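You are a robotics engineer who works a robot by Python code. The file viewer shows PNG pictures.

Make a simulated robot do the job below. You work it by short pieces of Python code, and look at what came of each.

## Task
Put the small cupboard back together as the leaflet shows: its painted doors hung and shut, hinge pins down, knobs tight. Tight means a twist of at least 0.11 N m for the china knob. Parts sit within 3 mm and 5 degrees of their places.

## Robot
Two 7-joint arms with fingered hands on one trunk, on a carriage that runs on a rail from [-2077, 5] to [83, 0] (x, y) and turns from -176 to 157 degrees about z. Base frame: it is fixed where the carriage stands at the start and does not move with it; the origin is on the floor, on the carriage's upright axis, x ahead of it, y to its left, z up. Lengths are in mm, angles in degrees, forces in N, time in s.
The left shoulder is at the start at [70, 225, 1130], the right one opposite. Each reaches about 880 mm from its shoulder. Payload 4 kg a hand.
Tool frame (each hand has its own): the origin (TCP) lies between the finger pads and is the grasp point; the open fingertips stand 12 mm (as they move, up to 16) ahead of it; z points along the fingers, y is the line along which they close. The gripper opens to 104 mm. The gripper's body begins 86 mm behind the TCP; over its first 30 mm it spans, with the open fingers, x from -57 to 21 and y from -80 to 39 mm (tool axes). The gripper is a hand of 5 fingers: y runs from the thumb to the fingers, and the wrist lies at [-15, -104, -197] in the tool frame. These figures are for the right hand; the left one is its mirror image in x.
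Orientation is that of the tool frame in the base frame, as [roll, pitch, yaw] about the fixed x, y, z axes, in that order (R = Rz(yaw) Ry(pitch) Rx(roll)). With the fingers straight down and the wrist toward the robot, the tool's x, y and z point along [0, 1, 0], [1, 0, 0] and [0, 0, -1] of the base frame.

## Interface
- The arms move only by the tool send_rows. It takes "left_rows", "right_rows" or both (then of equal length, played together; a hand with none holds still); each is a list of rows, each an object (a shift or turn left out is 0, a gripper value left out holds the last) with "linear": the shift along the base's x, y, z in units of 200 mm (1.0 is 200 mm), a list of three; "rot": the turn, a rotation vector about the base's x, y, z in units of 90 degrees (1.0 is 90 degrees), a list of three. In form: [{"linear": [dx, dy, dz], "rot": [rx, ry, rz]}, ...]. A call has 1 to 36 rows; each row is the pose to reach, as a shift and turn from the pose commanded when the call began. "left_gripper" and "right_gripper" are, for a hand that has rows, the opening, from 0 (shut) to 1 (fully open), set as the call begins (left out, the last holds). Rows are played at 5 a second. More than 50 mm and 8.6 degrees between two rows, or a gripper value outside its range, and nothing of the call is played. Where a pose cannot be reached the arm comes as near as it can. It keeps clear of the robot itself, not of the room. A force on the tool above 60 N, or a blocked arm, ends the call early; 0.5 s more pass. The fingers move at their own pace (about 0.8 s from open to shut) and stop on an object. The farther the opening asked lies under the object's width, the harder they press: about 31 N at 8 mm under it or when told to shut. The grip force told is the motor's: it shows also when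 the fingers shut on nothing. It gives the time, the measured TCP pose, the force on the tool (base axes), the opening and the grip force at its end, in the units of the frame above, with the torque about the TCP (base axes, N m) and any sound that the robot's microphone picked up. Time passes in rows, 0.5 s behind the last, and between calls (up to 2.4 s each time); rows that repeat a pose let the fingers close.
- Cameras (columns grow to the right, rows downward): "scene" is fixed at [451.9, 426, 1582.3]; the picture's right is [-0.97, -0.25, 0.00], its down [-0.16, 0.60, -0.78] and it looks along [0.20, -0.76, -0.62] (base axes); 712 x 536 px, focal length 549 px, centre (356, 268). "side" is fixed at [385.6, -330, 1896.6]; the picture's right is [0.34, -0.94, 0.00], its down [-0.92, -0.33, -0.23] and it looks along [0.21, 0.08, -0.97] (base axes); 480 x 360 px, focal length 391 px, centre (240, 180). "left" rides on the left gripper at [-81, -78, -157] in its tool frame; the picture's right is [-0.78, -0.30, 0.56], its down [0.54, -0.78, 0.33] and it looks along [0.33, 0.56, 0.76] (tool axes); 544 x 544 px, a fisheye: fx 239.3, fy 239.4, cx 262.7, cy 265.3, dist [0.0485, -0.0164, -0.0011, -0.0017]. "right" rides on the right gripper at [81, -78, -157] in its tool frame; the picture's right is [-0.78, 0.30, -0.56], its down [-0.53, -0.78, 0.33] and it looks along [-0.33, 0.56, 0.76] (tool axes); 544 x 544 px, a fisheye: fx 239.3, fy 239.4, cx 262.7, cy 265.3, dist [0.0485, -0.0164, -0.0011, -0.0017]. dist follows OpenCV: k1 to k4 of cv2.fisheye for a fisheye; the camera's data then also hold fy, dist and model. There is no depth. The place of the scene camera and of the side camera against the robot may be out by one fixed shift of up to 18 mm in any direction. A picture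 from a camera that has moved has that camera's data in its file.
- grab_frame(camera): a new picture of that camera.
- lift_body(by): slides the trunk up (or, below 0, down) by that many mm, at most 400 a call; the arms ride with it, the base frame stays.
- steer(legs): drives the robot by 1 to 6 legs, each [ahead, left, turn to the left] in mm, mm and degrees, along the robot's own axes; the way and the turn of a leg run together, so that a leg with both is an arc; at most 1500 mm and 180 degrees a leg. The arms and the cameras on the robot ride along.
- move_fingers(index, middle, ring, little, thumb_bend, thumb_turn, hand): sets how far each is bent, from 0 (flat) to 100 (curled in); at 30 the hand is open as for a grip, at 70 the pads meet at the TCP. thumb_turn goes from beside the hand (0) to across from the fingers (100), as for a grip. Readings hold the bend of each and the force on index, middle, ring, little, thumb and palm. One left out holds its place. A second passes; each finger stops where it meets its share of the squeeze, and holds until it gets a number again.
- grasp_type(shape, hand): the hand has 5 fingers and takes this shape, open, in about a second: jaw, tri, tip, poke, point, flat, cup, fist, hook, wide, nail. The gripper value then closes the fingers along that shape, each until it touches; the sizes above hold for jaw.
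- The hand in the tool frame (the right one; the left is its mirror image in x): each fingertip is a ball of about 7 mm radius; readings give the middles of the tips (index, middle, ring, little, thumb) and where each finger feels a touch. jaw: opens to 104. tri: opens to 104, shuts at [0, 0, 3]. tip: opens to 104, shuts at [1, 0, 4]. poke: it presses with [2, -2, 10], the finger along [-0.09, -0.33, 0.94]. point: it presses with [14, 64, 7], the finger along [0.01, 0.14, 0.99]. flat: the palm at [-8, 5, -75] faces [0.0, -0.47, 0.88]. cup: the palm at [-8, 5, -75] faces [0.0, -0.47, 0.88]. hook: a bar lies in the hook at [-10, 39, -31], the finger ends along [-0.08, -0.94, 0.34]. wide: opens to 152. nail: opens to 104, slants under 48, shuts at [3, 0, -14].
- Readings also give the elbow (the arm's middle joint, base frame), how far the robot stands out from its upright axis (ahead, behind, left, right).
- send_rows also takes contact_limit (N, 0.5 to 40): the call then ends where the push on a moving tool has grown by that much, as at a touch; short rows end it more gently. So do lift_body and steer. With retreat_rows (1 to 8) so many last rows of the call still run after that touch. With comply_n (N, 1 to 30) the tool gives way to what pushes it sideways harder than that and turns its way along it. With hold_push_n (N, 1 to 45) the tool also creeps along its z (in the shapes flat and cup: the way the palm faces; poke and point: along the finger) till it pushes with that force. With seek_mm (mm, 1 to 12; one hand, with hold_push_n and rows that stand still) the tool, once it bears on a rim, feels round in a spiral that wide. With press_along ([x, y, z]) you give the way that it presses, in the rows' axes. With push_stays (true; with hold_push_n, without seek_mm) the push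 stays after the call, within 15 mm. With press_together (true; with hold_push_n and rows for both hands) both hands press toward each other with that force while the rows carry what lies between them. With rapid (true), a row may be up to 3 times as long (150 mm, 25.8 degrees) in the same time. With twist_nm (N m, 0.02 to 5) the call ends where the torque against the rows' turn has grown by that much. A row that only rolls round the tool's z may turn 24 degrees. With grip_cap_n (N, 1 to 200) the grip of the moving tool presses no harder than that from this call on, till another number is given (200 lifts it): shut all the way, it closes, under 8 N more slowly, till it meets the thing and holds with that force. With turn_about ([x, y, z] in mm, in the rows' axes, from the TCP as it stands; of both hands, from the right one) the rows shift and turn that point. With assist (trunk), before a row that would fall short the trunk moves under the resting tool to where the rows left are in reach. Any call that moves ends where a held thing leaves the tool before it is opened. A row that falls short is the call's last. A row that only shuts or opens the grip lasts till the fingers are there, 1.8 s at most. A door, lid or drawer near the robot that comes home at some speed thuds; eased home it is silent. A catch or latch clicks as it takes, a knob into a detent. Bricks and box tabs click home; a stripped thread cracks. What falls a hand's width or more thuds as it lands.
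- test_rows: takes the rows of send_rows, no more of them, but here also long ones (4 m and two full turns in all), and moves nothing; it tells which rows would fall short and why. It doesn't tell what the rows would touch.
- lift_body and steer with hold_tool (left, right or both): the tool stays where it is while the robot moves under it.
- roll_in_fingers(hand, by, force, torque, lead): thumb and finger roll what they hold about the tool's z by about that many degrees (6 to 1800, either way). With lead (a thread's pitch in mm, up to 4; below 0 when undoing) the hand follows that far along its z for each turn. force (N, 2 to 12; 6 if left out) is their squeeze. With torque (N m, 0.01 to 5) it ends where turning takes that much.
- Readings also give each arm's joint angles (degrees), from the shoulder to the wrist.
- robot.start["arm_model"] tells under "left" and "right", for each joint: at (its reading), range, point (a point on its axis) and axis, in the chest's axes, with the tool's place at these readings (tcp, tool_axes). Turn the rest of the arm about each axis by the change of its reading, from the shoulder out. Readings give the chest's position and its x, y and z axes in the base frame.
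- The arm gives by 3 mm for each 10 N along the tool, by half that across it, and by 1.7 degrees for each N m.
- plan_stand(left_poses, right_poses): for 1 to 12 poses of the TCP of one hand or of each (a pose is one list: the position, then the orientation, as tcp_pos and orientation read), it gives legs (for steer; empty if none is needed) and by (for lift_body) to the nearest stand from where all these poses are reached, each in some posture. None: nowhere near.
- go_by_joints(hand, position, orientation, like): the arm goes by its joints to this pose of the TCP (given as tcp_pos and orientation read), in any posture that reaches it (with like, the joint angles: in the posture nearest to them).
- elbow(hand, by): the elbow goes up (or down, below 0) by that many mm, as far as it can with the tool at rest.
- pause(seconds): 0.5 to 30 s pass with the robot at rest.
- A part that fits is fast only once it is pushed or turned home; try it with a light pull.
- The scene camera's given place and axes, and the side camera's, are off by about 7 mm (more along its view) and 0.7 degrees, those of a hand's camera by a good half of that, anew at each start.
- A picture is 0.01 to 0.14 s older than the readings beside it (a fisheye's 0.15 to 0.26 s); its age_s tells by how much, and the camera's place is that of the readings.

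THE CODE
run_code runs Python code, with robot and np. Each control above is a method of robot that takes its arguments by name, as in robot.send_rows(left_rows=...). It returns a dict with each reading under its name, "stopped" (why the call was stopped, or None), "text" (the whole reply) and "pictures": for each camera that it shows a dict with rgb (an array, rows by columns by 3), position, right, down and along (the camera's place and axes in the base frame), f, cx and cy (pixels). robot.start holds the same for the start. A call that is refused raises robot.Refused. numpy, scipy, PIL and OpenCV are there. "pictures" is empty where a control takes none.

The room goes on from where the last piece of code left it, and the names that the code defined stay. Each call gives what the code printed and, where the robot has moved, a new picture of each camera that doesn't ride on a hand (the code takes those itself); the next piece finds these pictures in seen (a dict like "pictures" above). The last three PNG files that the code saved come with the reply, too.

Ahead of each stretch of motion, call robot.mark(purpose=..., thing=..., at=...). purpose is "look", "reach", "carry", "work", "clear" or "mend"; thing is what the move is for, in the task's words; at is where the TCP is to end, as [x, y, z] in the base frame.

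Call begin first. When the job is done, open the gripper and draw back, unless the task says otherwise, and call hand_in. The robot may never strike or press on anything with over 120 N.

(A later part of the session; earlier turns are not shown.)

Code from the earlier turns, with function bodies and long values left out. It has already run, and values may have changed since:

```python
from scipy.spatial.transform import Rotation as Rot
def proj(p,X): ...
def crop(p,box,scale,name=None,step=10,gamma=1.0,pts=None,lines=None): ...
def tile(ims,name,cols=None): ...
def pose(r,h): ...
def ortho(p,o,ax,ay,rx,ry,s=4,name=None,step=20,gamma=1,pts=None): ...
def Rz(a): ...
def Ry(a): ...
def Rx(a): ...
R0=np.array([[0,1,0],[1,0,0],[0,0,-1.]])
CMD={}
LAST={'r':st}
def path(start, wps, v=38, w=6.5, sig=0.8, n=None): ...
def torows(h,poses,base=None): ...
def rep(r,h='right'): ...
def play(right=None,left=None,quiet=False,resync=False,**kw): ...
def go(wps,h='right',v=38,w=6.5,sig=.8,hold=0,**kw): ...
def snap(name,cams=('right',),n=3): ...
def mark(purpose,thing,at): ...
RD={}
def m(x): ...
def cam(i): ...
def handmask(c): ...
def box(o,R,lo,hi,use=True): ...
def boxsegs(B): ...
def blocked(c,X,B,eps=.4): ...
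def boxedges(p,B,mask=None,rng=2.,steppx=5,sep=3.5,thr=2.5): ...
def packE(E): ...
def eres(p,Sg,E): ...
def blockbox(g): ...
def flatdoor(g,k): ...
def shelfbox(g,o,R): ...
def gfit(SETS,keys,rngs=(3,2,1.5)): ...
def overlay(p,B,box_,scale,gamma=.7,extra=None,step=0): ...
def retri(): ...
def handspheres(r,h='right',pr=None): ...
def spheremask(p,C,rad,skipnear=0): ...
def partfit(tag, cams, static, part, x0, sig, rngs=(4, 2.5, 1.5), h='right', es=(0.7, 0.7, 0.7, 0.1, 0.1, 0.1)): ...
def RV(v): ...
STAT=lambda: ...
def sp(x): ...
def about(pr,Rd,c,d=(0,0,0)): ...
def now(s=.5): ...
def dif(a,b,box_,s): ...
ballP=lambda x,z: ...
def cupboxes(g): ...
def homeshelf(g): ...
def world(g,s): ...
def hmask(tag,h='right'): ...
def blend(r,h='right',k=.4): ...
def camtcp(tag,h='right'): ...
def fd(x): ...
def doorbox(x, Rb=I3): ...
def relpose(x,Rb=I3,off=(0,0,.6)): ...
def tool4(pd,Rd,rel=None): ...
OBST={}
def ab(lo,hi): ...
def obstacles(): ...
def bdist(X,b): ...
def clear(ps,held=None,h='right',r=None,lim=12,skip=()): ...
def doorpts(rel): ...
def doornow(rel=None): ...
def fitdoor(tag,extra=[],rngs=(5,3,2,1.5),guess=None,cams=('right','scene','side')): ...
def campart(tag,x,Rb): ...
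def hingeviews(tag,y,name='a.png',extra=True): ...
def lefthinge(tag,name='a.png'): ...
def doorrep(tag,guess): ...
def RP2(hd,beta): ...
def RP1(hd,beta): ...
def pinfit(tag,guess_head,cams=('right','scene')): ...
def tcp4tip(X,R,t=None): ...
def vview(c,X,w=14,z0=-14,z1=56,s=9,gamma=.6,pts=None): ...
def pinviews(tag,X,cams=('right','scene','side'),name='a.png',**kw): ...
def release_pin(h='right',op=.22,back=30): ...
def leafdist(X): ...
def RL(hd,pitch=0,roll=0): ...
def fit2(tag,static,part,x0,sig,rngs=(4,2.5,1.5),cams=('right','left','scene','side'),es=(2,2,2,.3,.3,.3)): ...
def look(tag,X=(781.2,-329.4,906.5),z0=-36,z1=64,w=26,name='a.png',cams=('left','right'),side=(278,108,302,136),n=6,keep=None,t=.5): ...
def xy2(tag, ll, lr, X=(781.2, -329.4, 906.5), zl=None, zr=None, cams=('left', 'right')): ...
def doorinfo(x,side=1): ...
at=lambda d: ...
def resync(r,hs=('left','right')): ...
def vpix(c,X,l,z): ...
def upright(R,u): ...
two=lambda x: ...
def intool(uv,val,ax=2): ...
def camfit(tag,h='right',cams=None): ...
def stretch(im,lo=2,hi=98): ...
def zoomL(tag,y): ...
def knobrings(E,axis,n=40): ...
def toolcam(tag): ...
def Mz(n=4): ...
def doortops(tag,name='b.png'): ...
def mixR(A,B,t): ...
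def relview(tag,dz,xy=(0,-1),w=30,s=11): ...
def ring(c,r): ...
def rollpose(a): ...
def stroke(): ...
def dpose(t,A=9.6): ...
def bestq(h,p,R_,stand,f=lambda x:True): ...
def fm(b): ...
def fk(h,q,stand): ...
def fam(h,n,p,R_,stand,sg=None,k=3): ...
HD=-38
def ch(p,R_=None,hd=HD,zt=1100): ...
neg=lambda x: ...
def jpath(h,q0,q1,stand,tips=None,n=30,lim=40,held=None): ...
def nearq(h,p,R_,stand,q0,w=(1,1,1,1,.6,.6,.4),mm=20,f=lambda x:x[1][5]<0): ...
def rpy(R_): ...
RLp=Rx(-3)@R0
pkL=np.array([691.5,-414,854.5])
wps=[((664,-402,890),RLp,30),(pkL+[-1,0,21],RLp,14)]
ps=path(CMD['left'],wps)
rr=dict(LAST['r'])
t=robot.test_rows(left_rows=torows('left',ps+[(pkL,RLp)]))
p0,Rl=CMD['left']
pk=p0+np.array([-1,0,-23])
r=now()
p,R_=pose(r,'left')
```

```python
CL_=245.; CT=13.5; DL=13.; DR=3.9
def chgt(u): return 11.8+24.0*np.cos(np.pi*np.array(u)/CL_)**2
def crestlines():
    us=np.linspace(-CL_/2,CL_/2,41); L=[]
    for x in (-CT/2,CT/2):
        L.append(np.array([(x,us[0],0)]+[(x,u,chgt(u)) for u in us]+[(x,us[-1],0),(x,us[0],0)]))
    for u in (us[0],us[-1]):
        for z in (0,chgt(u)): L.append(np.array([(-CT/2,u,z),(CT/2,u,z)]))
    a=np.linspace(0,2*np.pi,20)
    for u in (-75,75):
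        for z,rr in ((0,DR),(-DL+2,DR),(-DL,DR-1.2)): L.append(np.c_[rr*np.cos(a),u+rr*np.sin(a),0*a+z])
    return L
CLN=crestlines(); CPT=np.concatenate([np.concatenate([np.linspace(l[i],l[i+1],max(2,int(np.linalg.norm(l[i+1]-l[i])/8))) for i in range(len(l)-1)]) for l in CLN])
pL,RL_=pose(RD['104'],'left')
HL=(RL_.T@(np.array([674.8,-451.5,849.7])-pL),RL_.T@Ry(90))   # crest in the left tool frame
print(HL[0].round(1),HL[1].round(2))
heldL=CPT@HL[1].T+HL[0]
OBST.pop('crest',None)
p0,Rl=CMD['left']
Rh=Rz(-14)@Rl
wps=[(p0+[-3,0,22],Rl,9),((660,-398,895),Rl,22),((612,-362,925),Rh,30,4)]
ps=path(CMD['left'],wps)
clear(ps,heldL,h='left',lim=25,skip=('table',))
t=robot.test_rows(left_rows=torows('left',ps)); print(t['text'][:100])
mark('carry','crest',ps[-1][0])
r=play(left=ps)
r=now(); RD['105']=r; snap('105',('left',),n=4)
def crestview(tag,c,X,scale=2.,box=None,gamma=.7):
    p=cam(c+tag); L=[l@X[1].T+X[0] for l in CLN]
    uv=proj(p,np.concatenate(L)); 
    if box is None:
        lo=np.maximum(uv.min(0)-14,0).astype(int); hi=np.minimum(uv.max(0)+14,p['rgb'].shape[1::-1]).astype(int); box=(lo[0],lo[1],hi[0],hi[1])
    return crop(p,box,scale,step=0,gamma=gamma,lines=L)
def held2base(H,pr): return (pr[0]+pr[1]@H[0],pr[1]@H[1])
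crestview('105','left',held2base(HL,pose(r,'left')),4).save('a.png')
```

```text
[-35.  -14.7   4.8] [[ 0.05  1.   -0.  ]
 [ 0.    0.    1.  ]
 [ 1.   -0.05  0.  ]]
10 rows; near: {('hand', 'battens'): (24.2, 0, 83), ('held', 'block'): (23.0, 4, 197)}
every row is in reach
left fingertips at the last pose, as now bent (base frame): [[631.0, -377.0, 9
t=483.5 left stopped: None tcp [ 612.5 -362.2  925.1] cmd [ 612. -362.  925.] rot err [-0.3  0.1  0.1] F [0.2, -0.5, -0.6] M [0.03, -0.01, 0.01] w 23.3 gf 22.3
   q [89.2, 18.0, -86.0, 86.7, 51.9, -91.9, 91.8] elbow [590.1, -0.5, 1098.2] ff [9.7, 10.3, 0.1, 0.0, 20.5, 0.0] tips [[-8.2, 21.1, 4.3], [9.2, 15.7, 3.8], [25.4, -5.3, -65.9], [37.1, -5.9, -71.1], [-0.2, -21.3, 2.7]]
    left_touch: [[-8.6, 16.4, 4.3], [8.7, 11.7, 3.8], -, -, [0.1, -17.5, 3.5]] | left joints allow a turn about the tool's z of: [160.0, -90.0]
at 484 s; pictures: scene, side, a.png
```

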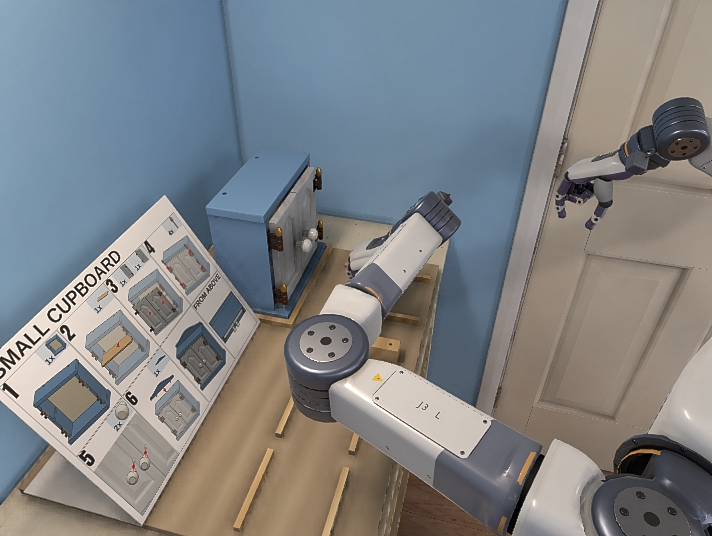

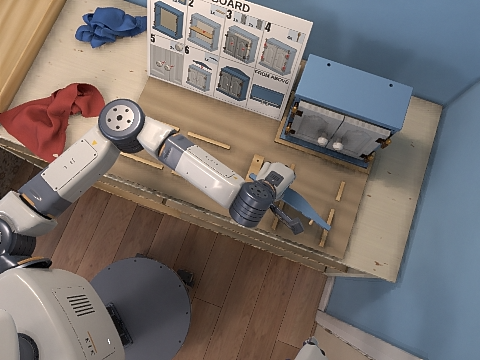

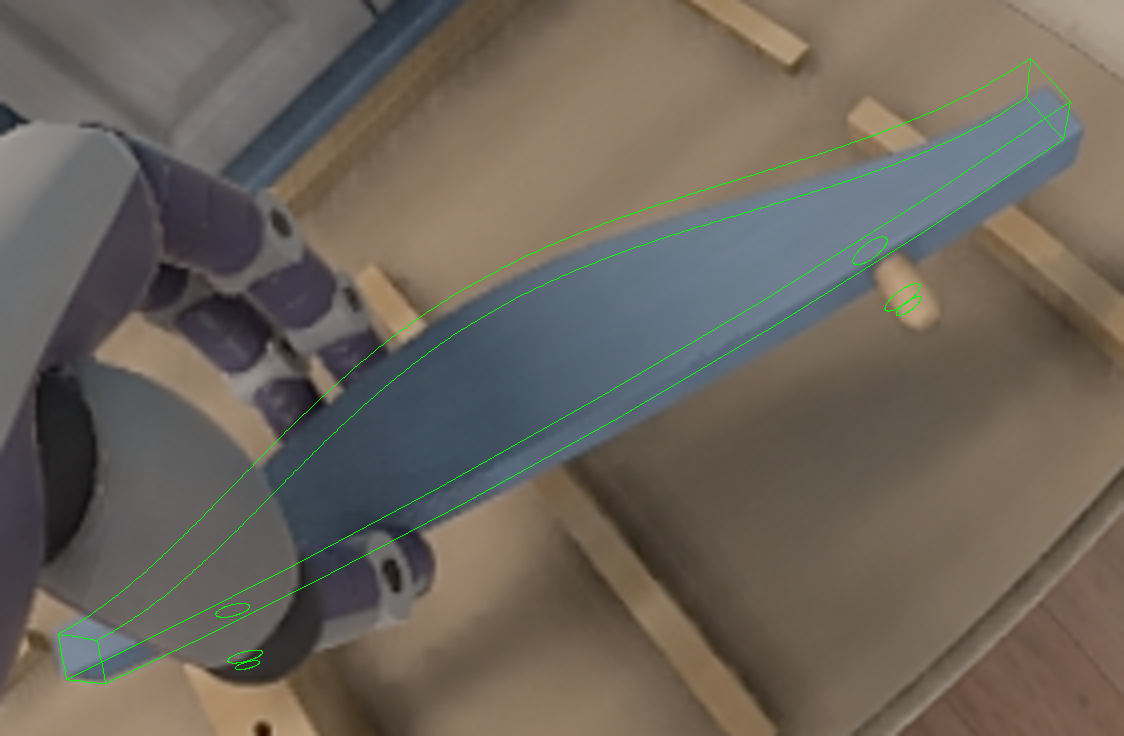

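```python
ST1=(83.5,15,1231)
jpath('left',r['left_joint angles'],r['left_joint angles'],((83.5,-38,1231),ST1),held=heldL,lim=60)
jpath('right',r['right_joint angles'],r['right_joint angles'],((83.5,-38,1231),ST1),lim=120)
mark('carry','crest',(690,170,1055))
r=robot.lift_body(by=130); print(r['stopped'],r['chest position'])
r=robot.steer(legs=[[0,0,15+37.8]]); LAST['r']=r
print(r['robot x, y, heading'],r['chest position'],r['chest axes'],r['stopped'])
resync(r); rep(r,'left'); rep(r,'right')
r=now(); RD['106']=r; snap('106',('left','right','side','scene'),n=8)
crestview('106','left',held2base(HL,pose(r,'left')),4).save('a.png')
```

```text
left near {('held', 'cup9'): (56, 0.41, 115), ('held', 'hlu'): (55, 0.41, 115)}
right near {('hand', 'wall2'): (92, 0.31, 102)}
None [82.8, 0.5, 1229.2]
[81.9, 1.1, 14.9] [82.5, 0.2, 1229.2] [[0.9674, 0.2531, 0.0], [-0.2531, 0.9674, 0.0002], [0.0, -0.0002, 1.0]] None
t=489.6 left stopped: None tcp [ 693.3  200.4 1055.4] cmd [ 693.3  200.4 1055.4] rot err [0. 0. 0.] F [-0.2, 0.7, 0.0] M [-0.01, 0.0, 0.02] w 23.0 gf 22.8
   q [90.9, 17.7, -87.3, 86.2, 53.6, -91.7, 91.9] elbow [392.2, 398.3, 1234.1] ff [9.8, 9.3, 0.0, 0.0, 19.8, 0.1] tips [[-8.2, 20.3, 4.3], [8.7, 15.9, 3.5], [25.4, -5.3, -65.9], [37.1, -5.9, -71.1], [-1.5, -21.0, 3.3]]
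    left_touch: [[-8.7, 17.1, 4.2], [7.3, 11.7, 4.4], -, -, [-2.0, -16.6, 3.5]]
t=489.6 right stopped: None tcp [ 598.3 -153.6 1180.9] cmd [ 598.3 -153.6 1180.9] rot err [0. 0. 0.] F [0.4, 0.0, -1.1] M [-0.01, 0.02, -0.01] w 38.1 gf 0.1
   q [83.7, 71.3, -51.9, 125.6, 81.7, -90.1, 41.7] elbow [411.2, -474.5, 1227.6] ff [0.0, 0.0, 0.0, 0.0, 0.0, 0.0] tips [[0.1, 25.9, 4.3], [-8.9, -3.9, -47.5], [-25.0, -6.7, -56.1], [-35.7, -7.9, -61.4], [0.2, -26.0, 3.1]]
    left_touch: [[-8.7, 17.1, 4.2], [7.3, 11.7, 4.4], -, -, [-2.0, -16.6, 3.5]]
at 490 s; pictures: scene, side, a.png
```

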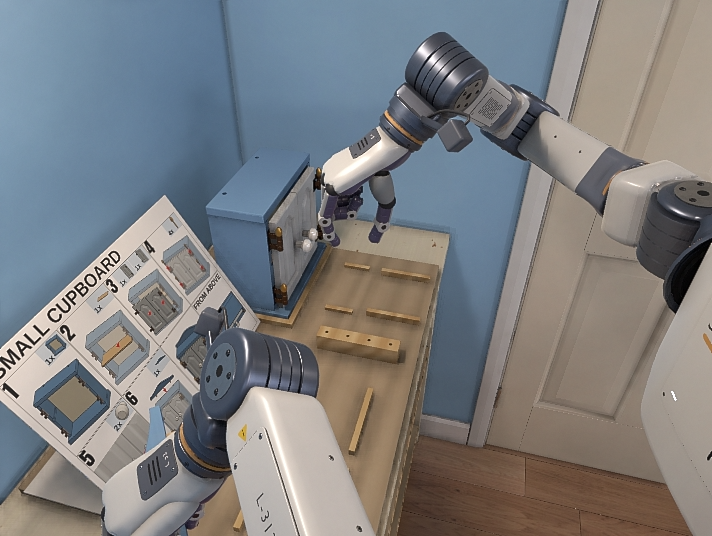

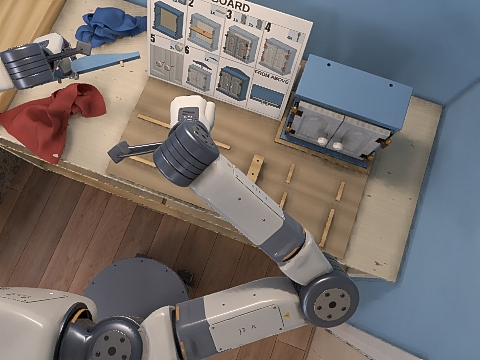

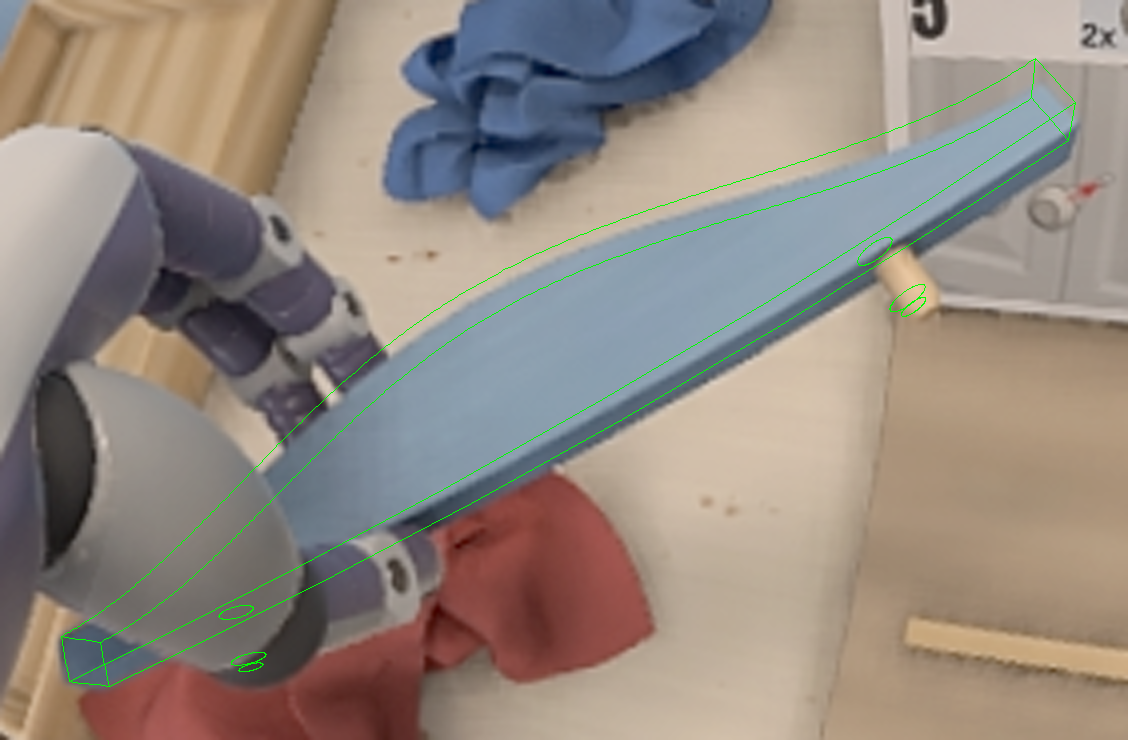

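```python
from scipy.optimize import least_squares
from scipy.ndimage import map_coordinates, gaussian_filter
SH=dict(L=245.,T=13.5,h0=11.8,h1=24.,DL=13.,DR=3.9,DU=75.)
def cedges(S,campos):
    # points, tangents on the crest's edges that face a camera at campos (crest frame)
    L,T=S['L'],S['T']; h=lambda u:S['h0']+S['h1']*np.cos(np.pi*u/L)**2; dh=lambda u:-S['h1']*np.pi/L*np.sin(2*np.pi*u/L)
    P=[];Tn=[];N1=[];N2=[]
    def add(p,t,a,b): P.append(p);Tn.append(t);N1.append(a);N2.append(b)
    for s in (-1,1):
        for f in np.linspace(-.49,.49,50):
            u=f*L; add((s*T/2,u,h(u)),(0,1,dh(u)),(s,0,0),(0,-dh(u),1))
            if abs(abs(f*245)-75)>9: add((s*T/2,u,0),(0,1,0),(s,0,0),(0,0,-1))
        for e in (-1,1):
            for f in (.25,.5,.75): add((s*T/2,e*L/2,f*S['h0']),(0,0,1),(s,0,0),(0,e,0))
    for e in (-1,1):
        for f in (-.25,0,.25):
            add((f*T,e*L/2,0),(1,0,0),(0,e,0),(0,0,-1)); add((f*T,e*L/2,S['h0']),(1,0,0),(0,e,0),(0,0,1))
    for e in (-1,1):
        c=np.array([0,e*S['DU'],0]); d=campos-c; w=np.array([-d[1],d[0],0]); w/=np.linalg.norm(w)
        for s in (-1,1):
            for z in (-6,-7.5,-9,-10): add(c+s*S['DR']*w+[0,0,z],(0,0,1),d,d)
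    return [np.array(x,float) for x in (P,Tn,N1,N2)]
def occl(cp,X,sph):
    if sph is None: return np.zeros(len(X),bool)
    C,rad=sph; d=X-cp; L=np.linalg.norm(d,axis=1); u=d/L[:,None]; t=np.clip(u@(C-cp).T,0,L[:,None])
    dist=np.linalg.norm(cp+u[:,None]*t[...,None]-C[None],axis=2); return (dist<rad[None]+1.5).any(1)
def edgeobs(p,X,S,sph,k):
    cp=X[1].T@(np.array(p['position'])-X[0]); P,Tn,N1,N2=cedges(S,cp); d=cp-P; d/=np.linalg.norm(d,axis=1)[:,None]
    a=(N1*d).sum(1)/np.linalg.norm(N1,axis=1); b=(N2*d).sum(1)/np.linalg.norm(N2,axis=1)
    Pw=P@X[1].T+X[0]; uv=proj(p,Pw); t=proj(p,Pw+Tn@X[1].T*.5)-uv; t/=np.linalg.norm(t,axis=1)[:,None]; n=np.c_[-t[:,1],t[:,0]]
    Hh,Ww=p['rgb'].shape[:2]; ok=(np.maximum(a,b)>.03)&(uv[:,0]>6)&(uv[:,0]<Ww-6)&(uv[:,1]>6)&(uv[:,1]<Hh-6)&~occl(np.array(p['position']),Pw,sph)
    im=np.sqrt(p['rgb'].astype(float)+5); s=np.arange(-k-1,k+1.01,.25); pr=0
    for o in (-1,0,1):
        q=uv[:,None]+n[:,None]*s[None,:,None]+t[:,None]*o
        pr=pr+np.stack([map_coordinates(im[...,c],[q[...,1],q[...,0]],order=3,mode='nearest') for c in range(3)],-1)/3
    pr=gaussian_filter(pr,(0,1.5,0)); g=np.gradient(pr,.25,axis=1); gm=g.mean(2,keepdims=True); g=np.sqrt(gm[...,0]**2+4*((g-gm)**2).sum(2))
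    pk=np.zeros_like(g); pk[:,1:-1]=(g[:,1:-1]>=g[:,:-2])&(g[:,1:-1]>g[:,2:]); sc=g*pk*np.exp(-.5*(s/(.7*k))**2)*(abs(s)<=k); j=sc.argmax(1); i=np.arange(len(j))
    jj=np.clip(j,1,len(s)-2); den=g[i,jj-1]-2*g[i,jj]+g[i,jj+1]; off=s[jj]+.25*np.where(den<-1e-9,.5*(g[i,jj-1]-g[i,jj+1])/np.minimum(den,-1e-9),0)
    ok&=sc[i,j]>.08
    return np.where(ok)[0],(uv+n*off[:,None])[ok],n[ok],np.minimum(1,g[i,jj]/.3)[ok],cp
def crestfit(views,X,S=None,free=(),ks=(7,5,3,2,1.5,1.5),prior=(.05,.05),verbose=True):
    S=dict(S or SH); X0=X
    for k in ks:
        obs=[edgeobs(p,X,S,sph,k*min(1,w)) for p,sph,w in views]
        def mk(x):
            S2=dict(S); S2.update({f:S[f]+x[6+i] for i,f in enumerate(free)}); return (X[0]+x[:3],RV(x[3:6])@X[1]),S2
        def res(x):
            X2,S2=mk(x); o=[]
            for (p,sph,w),(idx,uv,n,wt,cp) in zip(views,obs):
                if len(idx): o.append(((proj(p,cedges(S2,cp)[0][idx]@X2[1].T+X2[0])-uv)*n).sum(1)*wt)
            return np.concatenate(o+[(X2[0]-X0[0])*prior[0],np.degrees(Rot.from_matrix(X2[1]@X0[1].T).as_rotvec())*prior[1],x[6:]*.05])
        s=least_squares(res,np.zeros(6+len(free)),loss='cauchy',f_scale=max(.3,k/5),diff_step=None,x_scale=1,max_nfev=12); X,S=mk(s.x)
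    if verbose: print('n',[len(o[0]) for o in obs],'med res %.2f'%np.median(abs(s.fun)),'sd',(np.sqrt(np.diag(np.linalg.pinv(s.jac.T@s.jac)))*.4).round(2)[:6],{f:round(S[f],2) for f in free})
    return X,S
def sph(tag,hs=('left','right')):
    o=[handspheres(RD[tag],h) for h in hs]; C=np.vstack([a for a,b in o]); rad=np.concatenate([b for a,b in o])
    keep=np.ones(len(C),bool)
    for k in range(len(hs)): keep[k*103+84:k*103+93]=False
    return C,rad,keep
def view(c,tag,w=1):
    C,rad,keep=sph(tag); p=cam(c+tag)
    m=np.linalg.norm(C-np.array(p['position']),axis=1)>rad+12
    return (p,(C[m],rad[m]),w)
print(RV([0,0,10]).round(3))
Xl=(np.array([675,-451.3,849.7]),Ry(90))
X,S=crestfit([view('left','102'),view('left','103'),view('side','102',.5)],Xl,free=('L','T','h0','h1','DR','DU'),ks=(3,2,1.5,1.5)); print(X[0],rpy(X[1]@Ry(-90)))
X,S=crestfit([view('left','103')],Xl,free=('T','h0','h1','DR','DU'),ks=(3,2,1.5,1.5)); print(X[0],rpy(X[1]@Ry(-90)))
```

```text
[[ 0.98 -0.17  0.  ]
 [ 0.17  0.98  0.  ]
 [ 0.    0.    1.  ]]
n [162, 125, 116] med res 0.11 sd [0.16 0.13 0.3  0.2  0.63 0.11] {'L': np.float64(243.05), 'T': np.float64(13.68), 'h0': np.float64(11.87), 'h1': np.float64(23.76), 'DR': np.float64(3.86), 'DU': np.float64(75.29)}
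[ 674.76 -451.48  850.68] [0.0007654362438465095, -0.2276705358706249, -0.26257110392538785]
n [125] med res 0.07 sd [0.27 0.55 0.74 0.55 1.74 0.2 ] {'T': np.float64(14.59), 'h0': np.float64(11.81), 'h1': np.float64(23.71), 'DR': np.float64(3.94), 'DU': np.float64(75.86)}
[ 675.36 -451.33  848.72] [0.24362215507206308, -1.2891476387967058, -0.15262786833611824]
at 490 s; pictures: none, as the robot has not moved
```

```python
SH.update(L=243.2,T=14.,h0=11.9,h1=23.8,DL=14.,DR=3.9); CL_=243.2; CT=14.; DL=14.
def chgt(u): return 11.9+23.8*np.cos(np.pi*np.array(u)/CL_)**2
CLN=crestlines()
prL=pose(RD['106'],'left')
X,_=crestfit([view('left','106')],held2base(HL,prL),ks=(9,7,5,3,2,1.5,1.5))
HL=(prL[1].T@(X[0]-prL[0]),prL[1].T@X[1]); print(HL[0].round(1),HL[1].round(3))
tile([crestview('106','left',X,4),crestview('106','side',X,6)],'a.png')
heldL=CPT@HL[1].T+HL[0]
ST1=(82.5,14.7,1229.2)
# handover: crest upright
for pos in ((690,0,1075),(670,-30,1085),(690,40,1085)):
  for yw in (0,12,24):
    XH=(np.array(pos,float),Rz(yw)); Rl=XH[1]@HL[1].T; pl=XH[0]-Rl@HL[0]
    pr=XH[0]+XH[1]@[0,-10,25]; Rr=Rz(yw)@R0
    print(pos,yw,'R',fm(bestq('right',pr,Rr,ST1,neg)),' L',fm(bestq('left',pl,Rl,ST1,neg)))
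```

```text
n [125] med res 0.21 sd [0.35 0.2  0.48 0.54 0.43 0.2 ] {}
[-39.  -15.2   8.4] [[ 0.14  0.99  0.02]
 [ 0.01 -0.02  1.  ]
 [ 0.99 -0.14 -0.01]]
(690, 0, 1075) 0 R m34 [109, 41, -103, 108, 67, -80, 84] e[508, -336, 1315]  L m36 [57, 13, -93, 91, -76, -70, 117] e[351, 365, 1048]
(690, 0, 1075) 12 R m36 [111, 44, -105, 108, 69, -71, 72] e[499, -352, 1318]  L m31 [55, 8, -92, 90, -73, -80, 104] e[356, 333, 1036]
(690, 0, 1075) 24 R m37 [113, 46, -108, 107, 74, -62, 58] e[491, -364, 1321]  L m24 [54, 1, -92, 86, -73, -90, 94] e[361, 294, 1026]
(670, -30, 1085) 0 R m30 [123, 44, -116, 114, 73, -74, 87] e[478, -359, 1362]  L m33 [57, 11, -93, 94, -75, -72, 111] e[355, 349, 1043]
(670, -30, 1085) 12 R m30 [117, 49, -109, 114, 72, -70, 72] e[477, -381, 1330]  L m27 [54, 5, -92, 92, -73, -82, 99] e[358, 314, 1031]
(670, -30, 1085) 24 R m31 [119, 51, -112, 113, 76, -61, 57] e[468, -393, 1333]  L m20 [52, -2, -92, 87, -74, -92, 90] e[361, 272, 1022]
(690, 40, 1085) 0 R m37 [114, 33, -107, 103, 71, -78, 87] e[513, -295, 1344]  L m42 [60, 20, -93, 95, -75, -70, 119] e[342, 399, 1064]
(690, 40, 1085) 12 R m40 [109, 38, -100, 104, 69, -75, 73] e[515, -317, 1316]  L m37 [52, 14, -86, 95, -76, -74, 104] e[332, 365, 1024]
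(690, 40, 1085) 24 R m40 [110, 40, -103, 103, 74, -66, 60] e[509, -331, 1319]  L m30 [50, 8, -86, 92, -76, -85, 93] e[341, 327, 1014]
at 490 s; pictures: none, as the robot has not moved
```

```python
XH=(np.array([690,10,1080.]),Rz(8)); RlH=XH[1]@HL[1].T; plH=XH[0]-RlH@HL[0]
RrH=Rz(8)@R0; prH=XH[0]+XH[1]@[0,-12,26]
psl=path(CMD['left'],[(plH,RlH)],w=6.5,sig=1.0); N=len(psl)
psr=path(CMD['right'],[(prH+[-10,-12,66],RrH,30),(prH+[0,0,42],RrH,9)],sig=1.0,n=N-3); psr=[CMD['right']]*3+psr
t=robot.test_rows(left_rows=torows('left',psl),right_rows=torows('right',psr)); print(N,t['text'][:300])
rr=dict(LAST['r']); rr['right_fingertips']=[[8,33,4],[-9,33,4],[-24.6,-6.9,-54.1],[-36.1,-7.8,-61.0],[0,-34,3]]
def mutual(psl,psr,rr,held=None,hh='left'):
    o=[]
    for a,b in zip(psl,psr):
        A,ra=handspheres(rr,'left',a); B,rb=handspheres(rr,'right',b); A,ra,B,rb=A[:-10],ra[:-10],B[:-10],rb[:-10]
        d=(np.linalg.norm(A[:,None]-B[None],axis=2)-ra[:,None]-rb[None]).min(); e=0
        if held is not None:
            pr,Cc,rc=(a,B,rb) if hh=='left' else (b,A,ra); Hh=held@pr[1].T+pr[0]; e=(np.linalg.norm(Hh[:,None]-Cc[None],axis=2)-rc[None]).min()
        o.append((int(d),int(e)))
    return o
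print(mutual(psl+[psl[-1]],psr+[(prH,RrH)],rr,heldL))
clear(psl,heldL,h='left',lim=60)
```

```text
18 every row is in reach
left fingertips at the last pose, as now bent (base frame): [[686.0, 40.0, 1116.0], [686.0, 57.0, 1112.0], [616.0, 73.0, 1092.0], [611.0, 85.0, 1091.0], [684.0, 48.0, 1075.0]]
right fingertips at the last pose, as now bent (base frame): [[718.0, 1.0, 1144.0], [690.0, -12.0, 119
[(179, 275), (169, 267), (155, 255), (138, 236), (123, 214), (110, 187), (103, 158), (85, 132), (77, 108), (82, 88), (96, 73), (91, 60), (74, 50), (63, 43), (52, 37), (41, 32), (34, 31), (30, 31), (26, 16)]
18 rows; near: {}
at 490 s; pictures: scene, side
```

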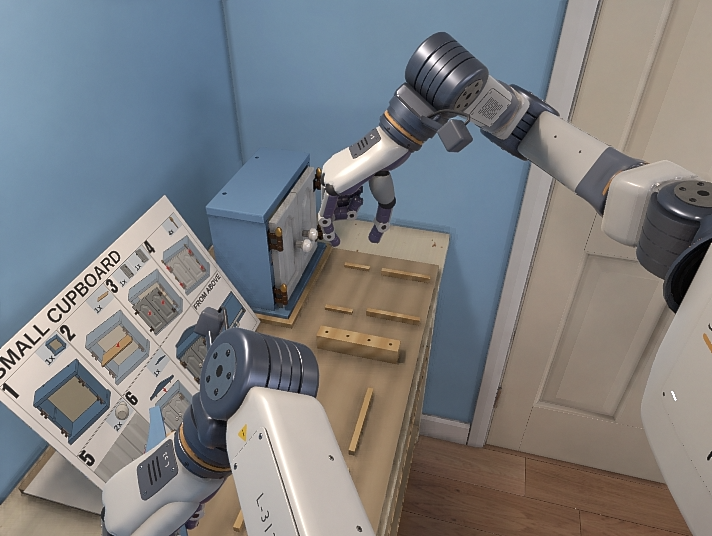

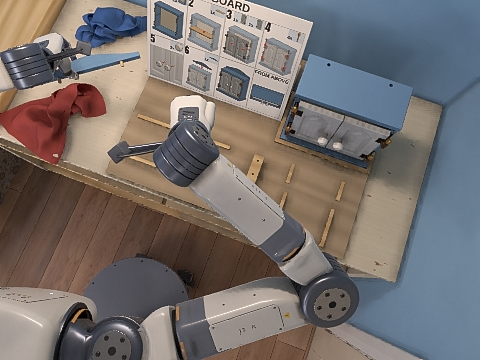

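```python
LEAN=-8
RrH=Rz(8)@Rx(LEAN)@R0; prH=XH[0]+XH[1]@[0,-8,26]
psr=path(CMD['right'],[(prH+[-10,-12,66],RrH,30),(prH+[0,0,40],RrH,9)],sig=1.0,n=N-3); psr=[CMD['right']]*3+psr
print(mutual(psl+[psl[-1]],psr+[(prH,RrH)],rr,heldL)[-6:])
t=robot.test_rows(left_rows=torows('left',psl+[psl[-1]]),right_rows=torows('right',psr+[(prH,RrH)])); print(t['text'][:200])
if t['text'].startswith('every'):
    mark('carry','crest',plH)
    robot.grasp_type(shape='tri',hand='right')
    r=play(left=psl,right=psr,right_gripper=.38)
    r=now(); RD['107']=r; snap('107',('left','right','side','scene'),n=8)
    prL=pose(r,'left')
    X,_=crestfit([view('left','107')],held2base(HL,prL),ks=(9,7,5,3,2,1.5,1.5)); print('left cam',X[0].round(1),np.round(rpy(X[1]),1))
    X2,_=crestfit([view('right','107')],X,ks=(9,7,5,3,2,1.5,1.5)); print('right cam',X2[0].round(1),np.round(rpy(X2[1]),1))
    crestview('107','left',X,4).save('a.png'); crestview('107','right',X2,4).save('b.png')
```

```text
[(60, 41), (48, 34), (37, 30), (30, 29), (26, 28), (18, 16)]
every row is in reach
left fingertips at the last pose, as now bent (base frame): [[686.0, 40.0, 1116.0], [686.0, 57.0, 1112.0], [616.0, 73.0, 1092.0], [611.0, 85.0, 1091.0], [684.0, 48.0, 1075.0]]
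ri
t=495.1 right stopped: None tcp [ 692.2    2.3 1146.1] cmd [ 691.1    2.1 1146. ] rot err [ 0.  -0.1 -0.2] F [-0.7, 0.6, -0.1] M [0.01, 0.03, -0.01] w 39.3 gf 0.1
   q [91.4, 34.7, -71.8, 102.6, 56.7, -102.1, 62.5] elbow [536.8, -301.5, 1240.9] ff [0.0, 0.1, 0.1, 0.0, 0.1, 0.1] tips [[8.5, 27.0, 4.7], [-9.2, 27.0, 5.0], [-25.0, -6.7, -56.1], [-35.7, -7.9, -61.4], [-0.2, -28.7, 2.5]]
    left_touch: [[-9.1, 15.2, 4.3], [6.5, 12.7, 4.0], -, -, [0.4, -16.6, 2.2]] | left joints allow a turn about the tool's z of: [140.0, -110.0] | right joints allow a turn about the tool's z of: [120.0, -150.0]
t=495.1 left stopped: None tcp [ 682.    48.3 1095.5] cmd [ 681.8   48.7 1096. ] rot err [ 0.1 -0.3  0.1] F [-0.9, -0.3, 0.1] M [0.02, 0.0, -0.02] w 22.1 gf 22.1
   q [72.9, 8.2, -111.8, 92.3, -58.4, -92.7, 114.8] elbow [397.8, 345.4, 1124.1] ff [8.8, 11.0, 0.0, 0.0, 20.5, 0.1] tips [[-9.3, 18.6, 4.1], [8.6, 15.8, 4.5], [25.4, -5.3, -65.9], [37.1, -5.9, -71.1], [-0.2, -20.7, 3.3]]
    left_touch: [[-9.1, 15.2, 4.3], [6.5, 12.7, 4.0], -, -, [0.4, -16.6, 2.2]] | left joints allow a turn about the tool's z of: [140.0, -110.0] | right joints allow a turn about the tool's z of: [120.0, -150.0]
n [82] med res 0.15 sd [0.37 0.32 0.25 0.18 1.54 0.39] {}
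left cam [ 689.7   11.1 1075.5] [  5.  -22.2   4.5]
n [62] med res 0.13 sd [0.73 0.2  1.81 0.77 0.51 0.32] {}
right cam [ 676.2    9.1 1107.8] [ 15.3 -20.6   2.5]
at 496 s; pictures: scene, side, a.png, b.png
```

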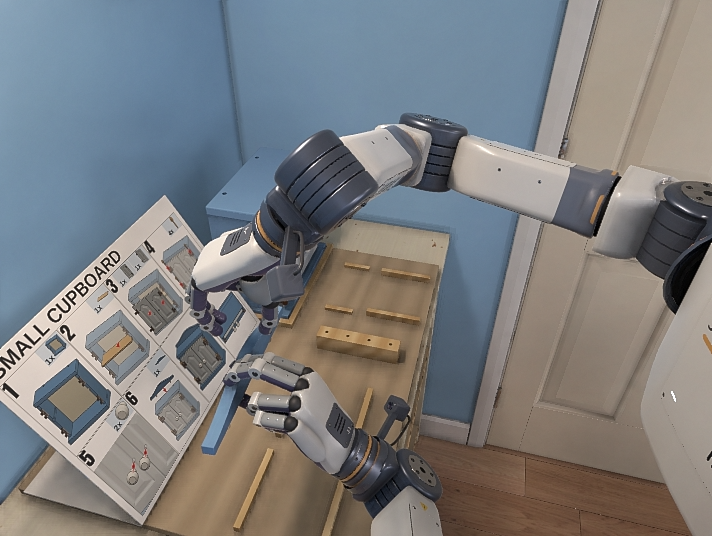

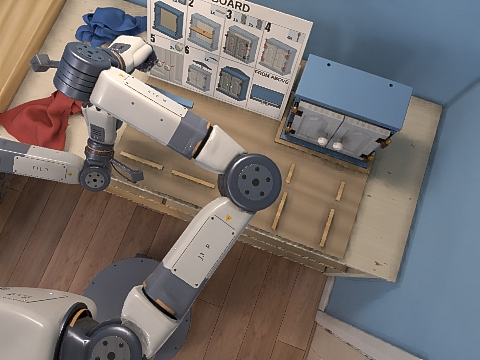

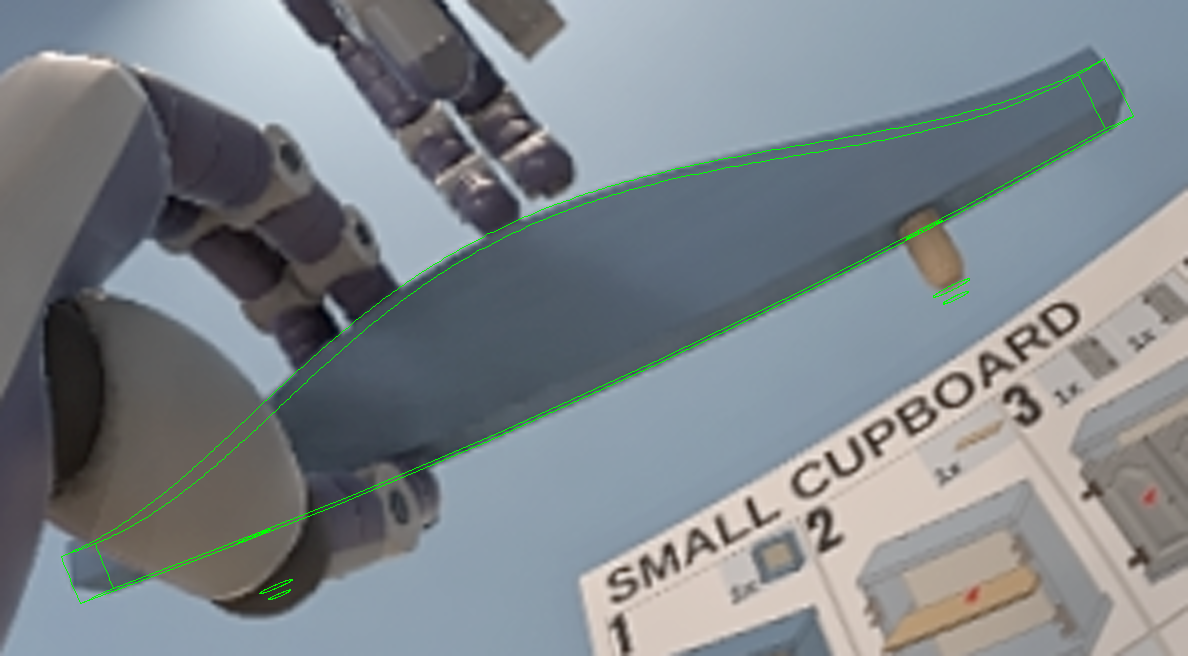

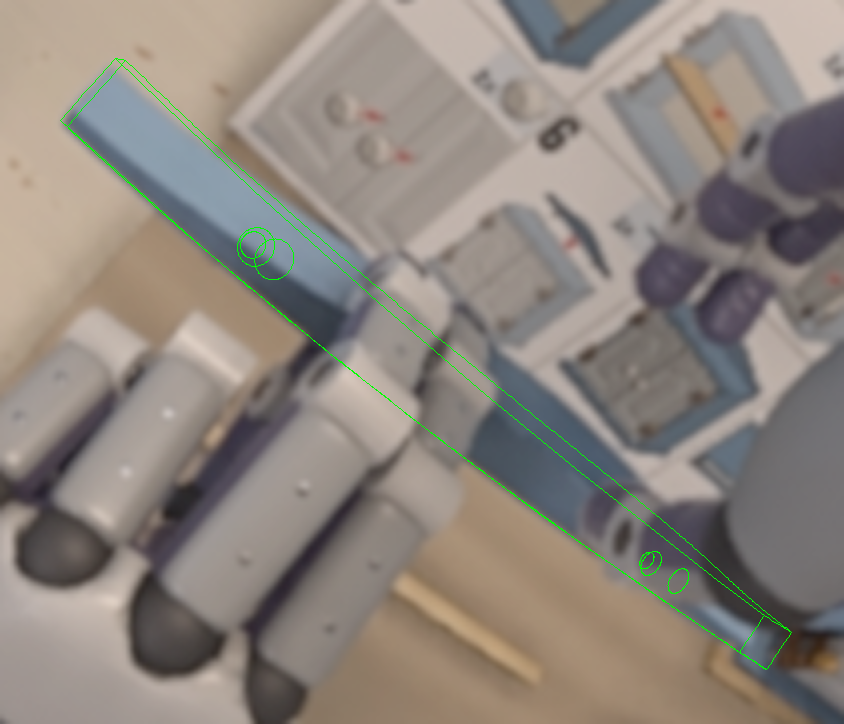

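```python
def score(views,X):
    s=0
    for p,sp,w in views:
        idx,uv,n,wt,cp=edgeobs(p,X,SH,sp,1.5)
        if len(idx): e=((proj(p,cedges(SH,cp)[0][idx]@X[1].T+X[0])-uv)*n).sum(1); s+=(wt*np.exp(-.5*(e/.5)**2)).sum()
    return s
V=[view('left','107')]; X0=held2base(HL,prL); res=[]
for a in (0,2,4,6):
    Xs=about(X0,Rot.from_rotvec(X0[1][:,0]*np.radians(a)).as_matrix(),prL[0])
    X,_=crestfit(V,Xs,ks=(3,2.5,2,1.5,1.5),prior=(.1,.3),verbose=False); res.append((score(V,X),X)); print(a,round(res[-1][0],1),X[0].round(1),np.round(rpy(X[1]),1))
X=max(res,key=lambda x:x[0])[1]
V=[view('left','107'),view('right','107'),view('scene','107',.6)]
X2,_=crestfit(V,X,ks=(4,3,2,1.5,1.5),prior=(.1,.2)); print(X2[0].round(1),np.round(rpy(X2[1]),1))
crestview('107','left',X2,4).save('a.png'); tile([crestview('107','right',X2,4),crestview('107','scene',X2,5)],'b.png')
```

```text
0 41.4 [ 692.1   11.  1077.8] [ 1.9 -3.2  8.2]
2 93.7 [ 689.5   11.6 1077.6] [4.5 0.8 6.7]
4 94.4 [ 689.4   11.7 1077.6] [4.5 0.8 6.6]
6 60.9 [ 689.8   11.1 1075.6] [  5.  -22.3   4.6]
n [115, 96, 96] med res 0.26 sd [0.11 0.1  0.07 0.05 0.27 0.06] {}
[ 686.9   12.6 1076.7] [5.2 0.4 4.8]
at 496 s; pictures: a.png, b.png
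```

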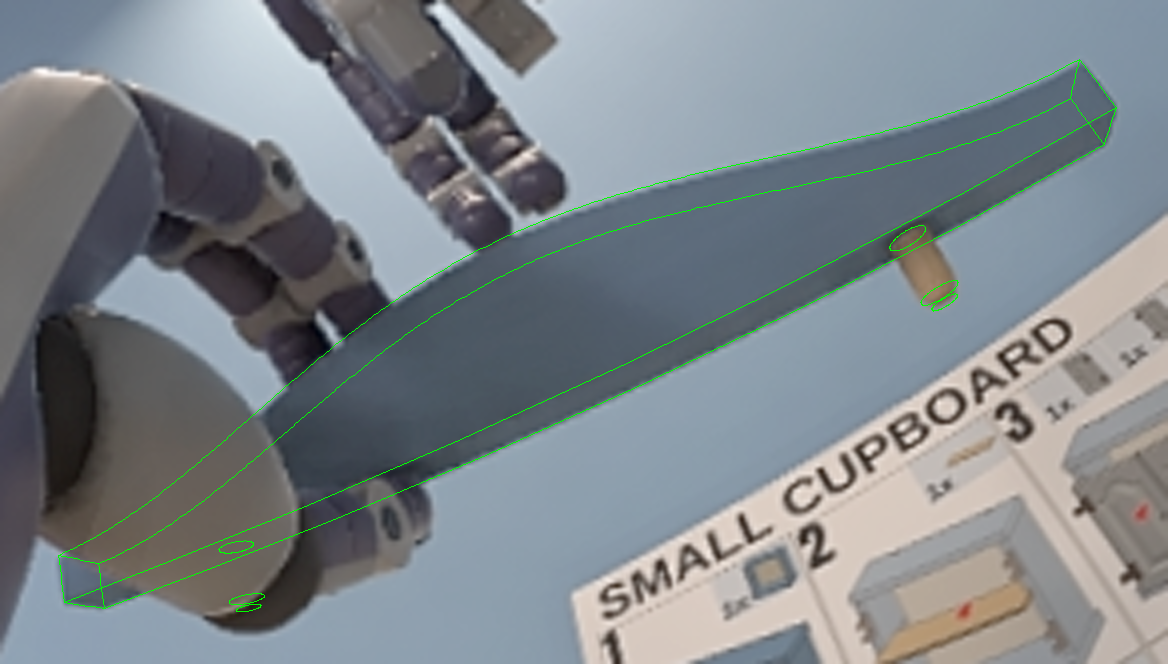

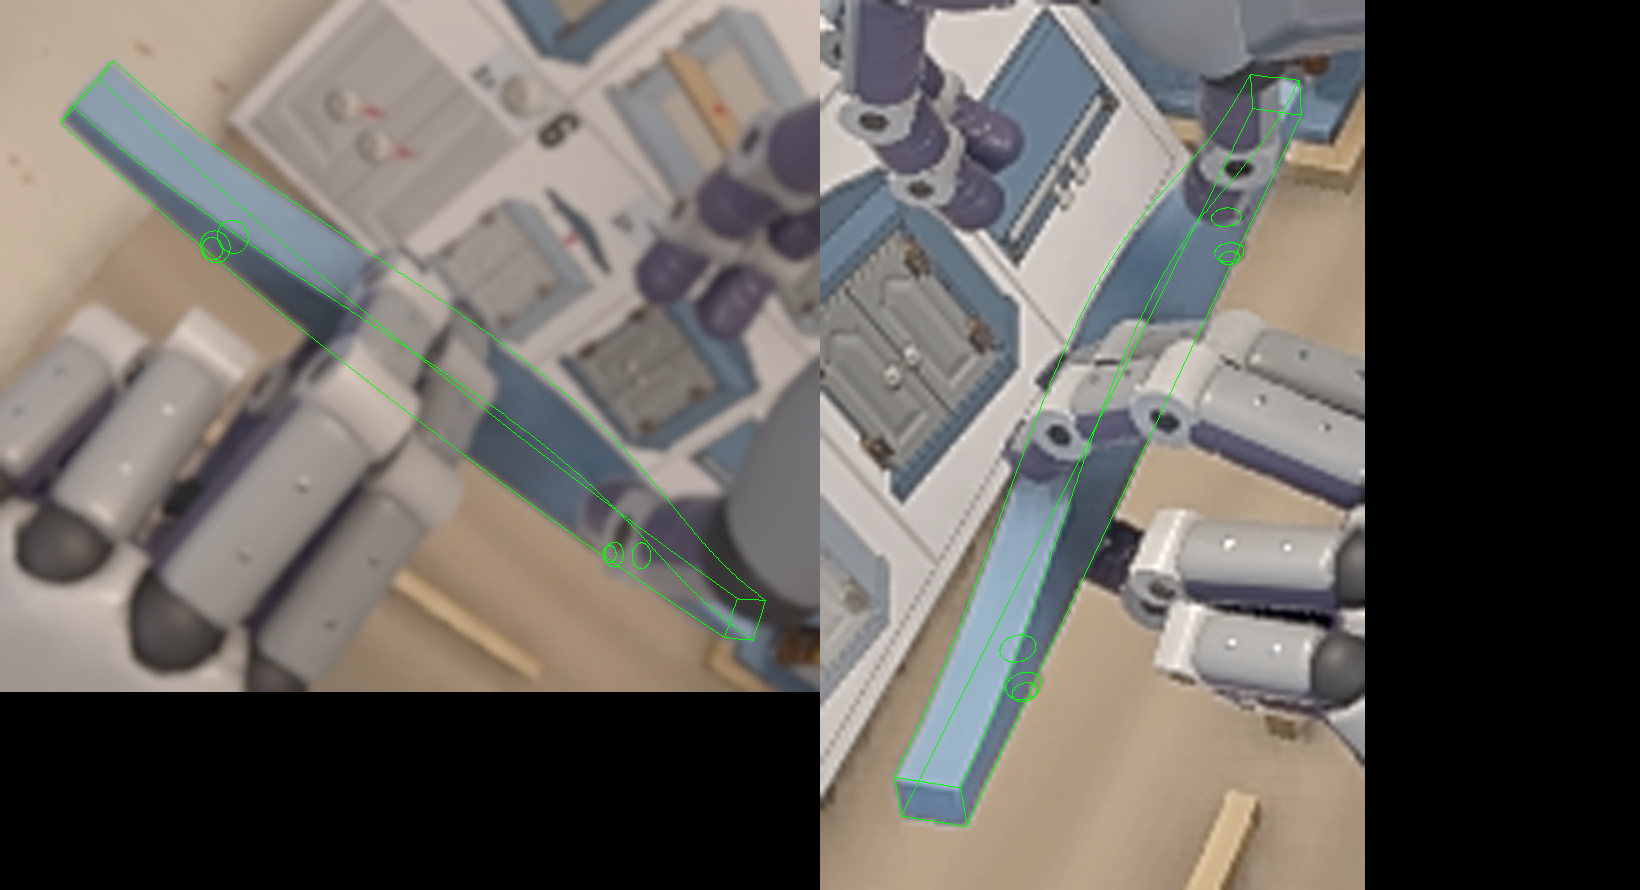

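```python
X3,_=crestfit([view('right','107')],X2,ks=(2,1.5,1.5),prior=(.6,1.)); print(X3[0].round(1),np.round(rpy(X3[1]),1))
Xg=((X2[0]+X3[0])/2,X2[1])
Rg=Xg[1]@Rx(LEAN)@R0; pg=Xg[0]+Xg[1]@[0.5,-8,26]
bias=CMD['right'][0]-pose(RD['107'],'right')[0]; print(bias)
pg=pg+bias*.6
ps=path(CMD['right'],[(pg+Xg[1]@[0,0,18],Rg,12,3),(pg,Rg,10)],sig=.6)
print(mutual([CMD['left']]*len(ps),ps,RD['107'],None))
t=robot.test_rows(right_rows=torows('right',ps)); print(t['text'][:100])
if t['text'].startswith('every'):
    mark('reach','crest',pg)
    r=play(right=ps)
    if not r['stopped'] and np.linalg.norm(r['right_ft_force'])<3:
        r=play(right=[ps[-1]]*4,right_gripper=0,grip_cap_n=26)
    r=now(); RD['108']=r; rep(r,'right'); rep(r,'left'); snap('108',('left','right','scene'),n=6)
    X,_=crestfit([view('left','108'),view('right','108'),view('scene','108',.6)],X2,ks=(4,3,2,1.5,1.5),prior=(.1,.2)); print(X[0].round(1),np.round(rpy(X[1]),1))
    crestview('108','left',X,4).save('a.png'); tile([crestview('108','right',X,3.5),crestview('108','scene',X,5)],'b.png')
```

```text
n [103] med res 0.23 sd [0.39 0.24 0.97 0.36 0.42 0.14] {}
[ 688.3   13.4 1073.8] [ 5.  -1.9  4.2]
[-0.99 -0.12 -0.4 ]
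[(25, 0), (23, 0), (21, 0), (20, 0), (18, 0), (17, 0)]
every row is in reach
right fingertips at the last pose, as now bent (base frame): [[716.0, 14.0, 10
t=497.2 right stopped: None tcp [ 689.6    1.9 1101.8] cmd [ 688.5    2.7 1100.2] rot err [-0.4  0.1  0.1] F [-0.1, -0.8, -0.6] M [-0.01, 0.01, 0.03] w 39.3 gf 0.0
   q [86.8, 37.3, -73.3, 105.5, 54.9, -97.4, 69.5] elbow [530.0, -314.8, 1215.7] ff [0.0, 0.0, 0.0, 0.0, 0.0, 0.0] tips [[8.5, 27.0, 4.7], [-9.2, 27.0, 5.0], [-25.0, -6.7, -56.1], [-35.7, -7.9, -61.4], [-0.2, -28.7, 2.5]]
    left_touch: [[-9.3, 16.2, 4.2], [5.9, 11.2, 4.1], -, -, [-1.1, -16.9, 2.6]] | right joints allow a turn about the tool's z of: [130.0, -190.0]
t=499.5 right stopped: None tcp [ 689.6    1.9 1102.1] cmd [ 688.5    2.7 1100.2] rot err [-0.3  0.2  0.1] F [0.1, 0.0, 0.5] M [0.01, -0.05, 0.05] w 5.6 gf 26.3
   q [86.8, 37.3, -73.3, 105.6, 54.9, -97.4, 69.4] elbow [528.7, -315.4, 1215.7] ff [14.5, 12.9, 0.0, 0.0, 25.8, 0.0] tips [[2.8, 8.0, 4.0], [-9.3, 7.5, 4.0], [-25.1, -6.7, -61.5], [-35.8, -7.3, -65.7], [0.2, -14.2, 2.9]]
    left_touch: [[-9.1, 15.9, 3.2], [6.7, 12.4, 3.3], -, -, [-0.8, -17.6, 3.3]] | right_touch: [[3.2, 4.7, 4.1], [-8.0, 3.4, 3.5], -, -, [-0.1, -9.8, 3.2]] | right joints allow a turn about the tool's z of: [130.0, -190.0]
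t=500.0 right stopped: None tcp [ 689.7    1.7 1102. ] cmd [ 688.5    2.7 1100.2] rot err [-0.5  0.1  0.1] F [-0.1, 0.0, 0.8] M [-0.04, 0.02, 0.03] w 5.6 gf 26.0
   q [86.8, 37.3, -73.3, 105.5, 54.9, -97.4, 69.5] elbow [528.8, -310.3, 1217.7] ff [14.3, 12.7, 0.0, 0.0, 26.3, 0.1] tips [[3.7, 8.2, 3.5], [-7.6, 8.5, 4.2], [-25.1, -6.8, -64.5], [-36.2, -6.9, -68.9], [0.2, -14.2, 2.9]]
    left_touch: [[-9.2, 15.9, 3.4], [7.3, 11.7, 3.8], -, -, [0.0, -17.9, 2.8]] | right_touch: [[4.4, 4.0, 4.1], [-7.9, 3.6, 3.6], -, -, [-0.2, -9.5, 3.1]]
t=500.0 left stopped: None tcp [ 681.8   48.4 1095.3] cmd [ 681.8   48.7 1096. ] rot err [ 0.1 -0.3  0.1] F [0.1, 0.3, -0.5] M [0.0, 0.02, 0.03] w 22.1 gf 21.8
   q [73.1, 8.3, -111.7, 92.6, -58.2, -92.6, 114.7] elbow [397.8, 345.4, 1124.1] ff [8.9, 10.5, 0.0, 0.0, 20.8, 0.1] tips [[-9.6, 19.6, 3.7], [8.6, 15.8, 4.5], [25.4, -5.3, -65.9], [37.1, -5.9, -71.1], [-0.7, -20.7, 3.4]]
    left_touch: [[-9.2, 15.9, 3.4], [7.3, 11.7, 3.8], -, -, [0.0, -17.9, 2.8]] | right_touch: [[4.4, 4.0, 4.1], [-7.9, 3.6, 3.6], -, -, [-0.2, -9.5, 3.1]]
n [115, 78, 71] med res 0.22 sd [0.09 0.1  0.06 0.05 0.27 0.05] {}
[ 686.3   11.5 1077.7] [3.5 0.8 3.7]
at 500 s; pictures: scene, side, a.png, b.png
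```

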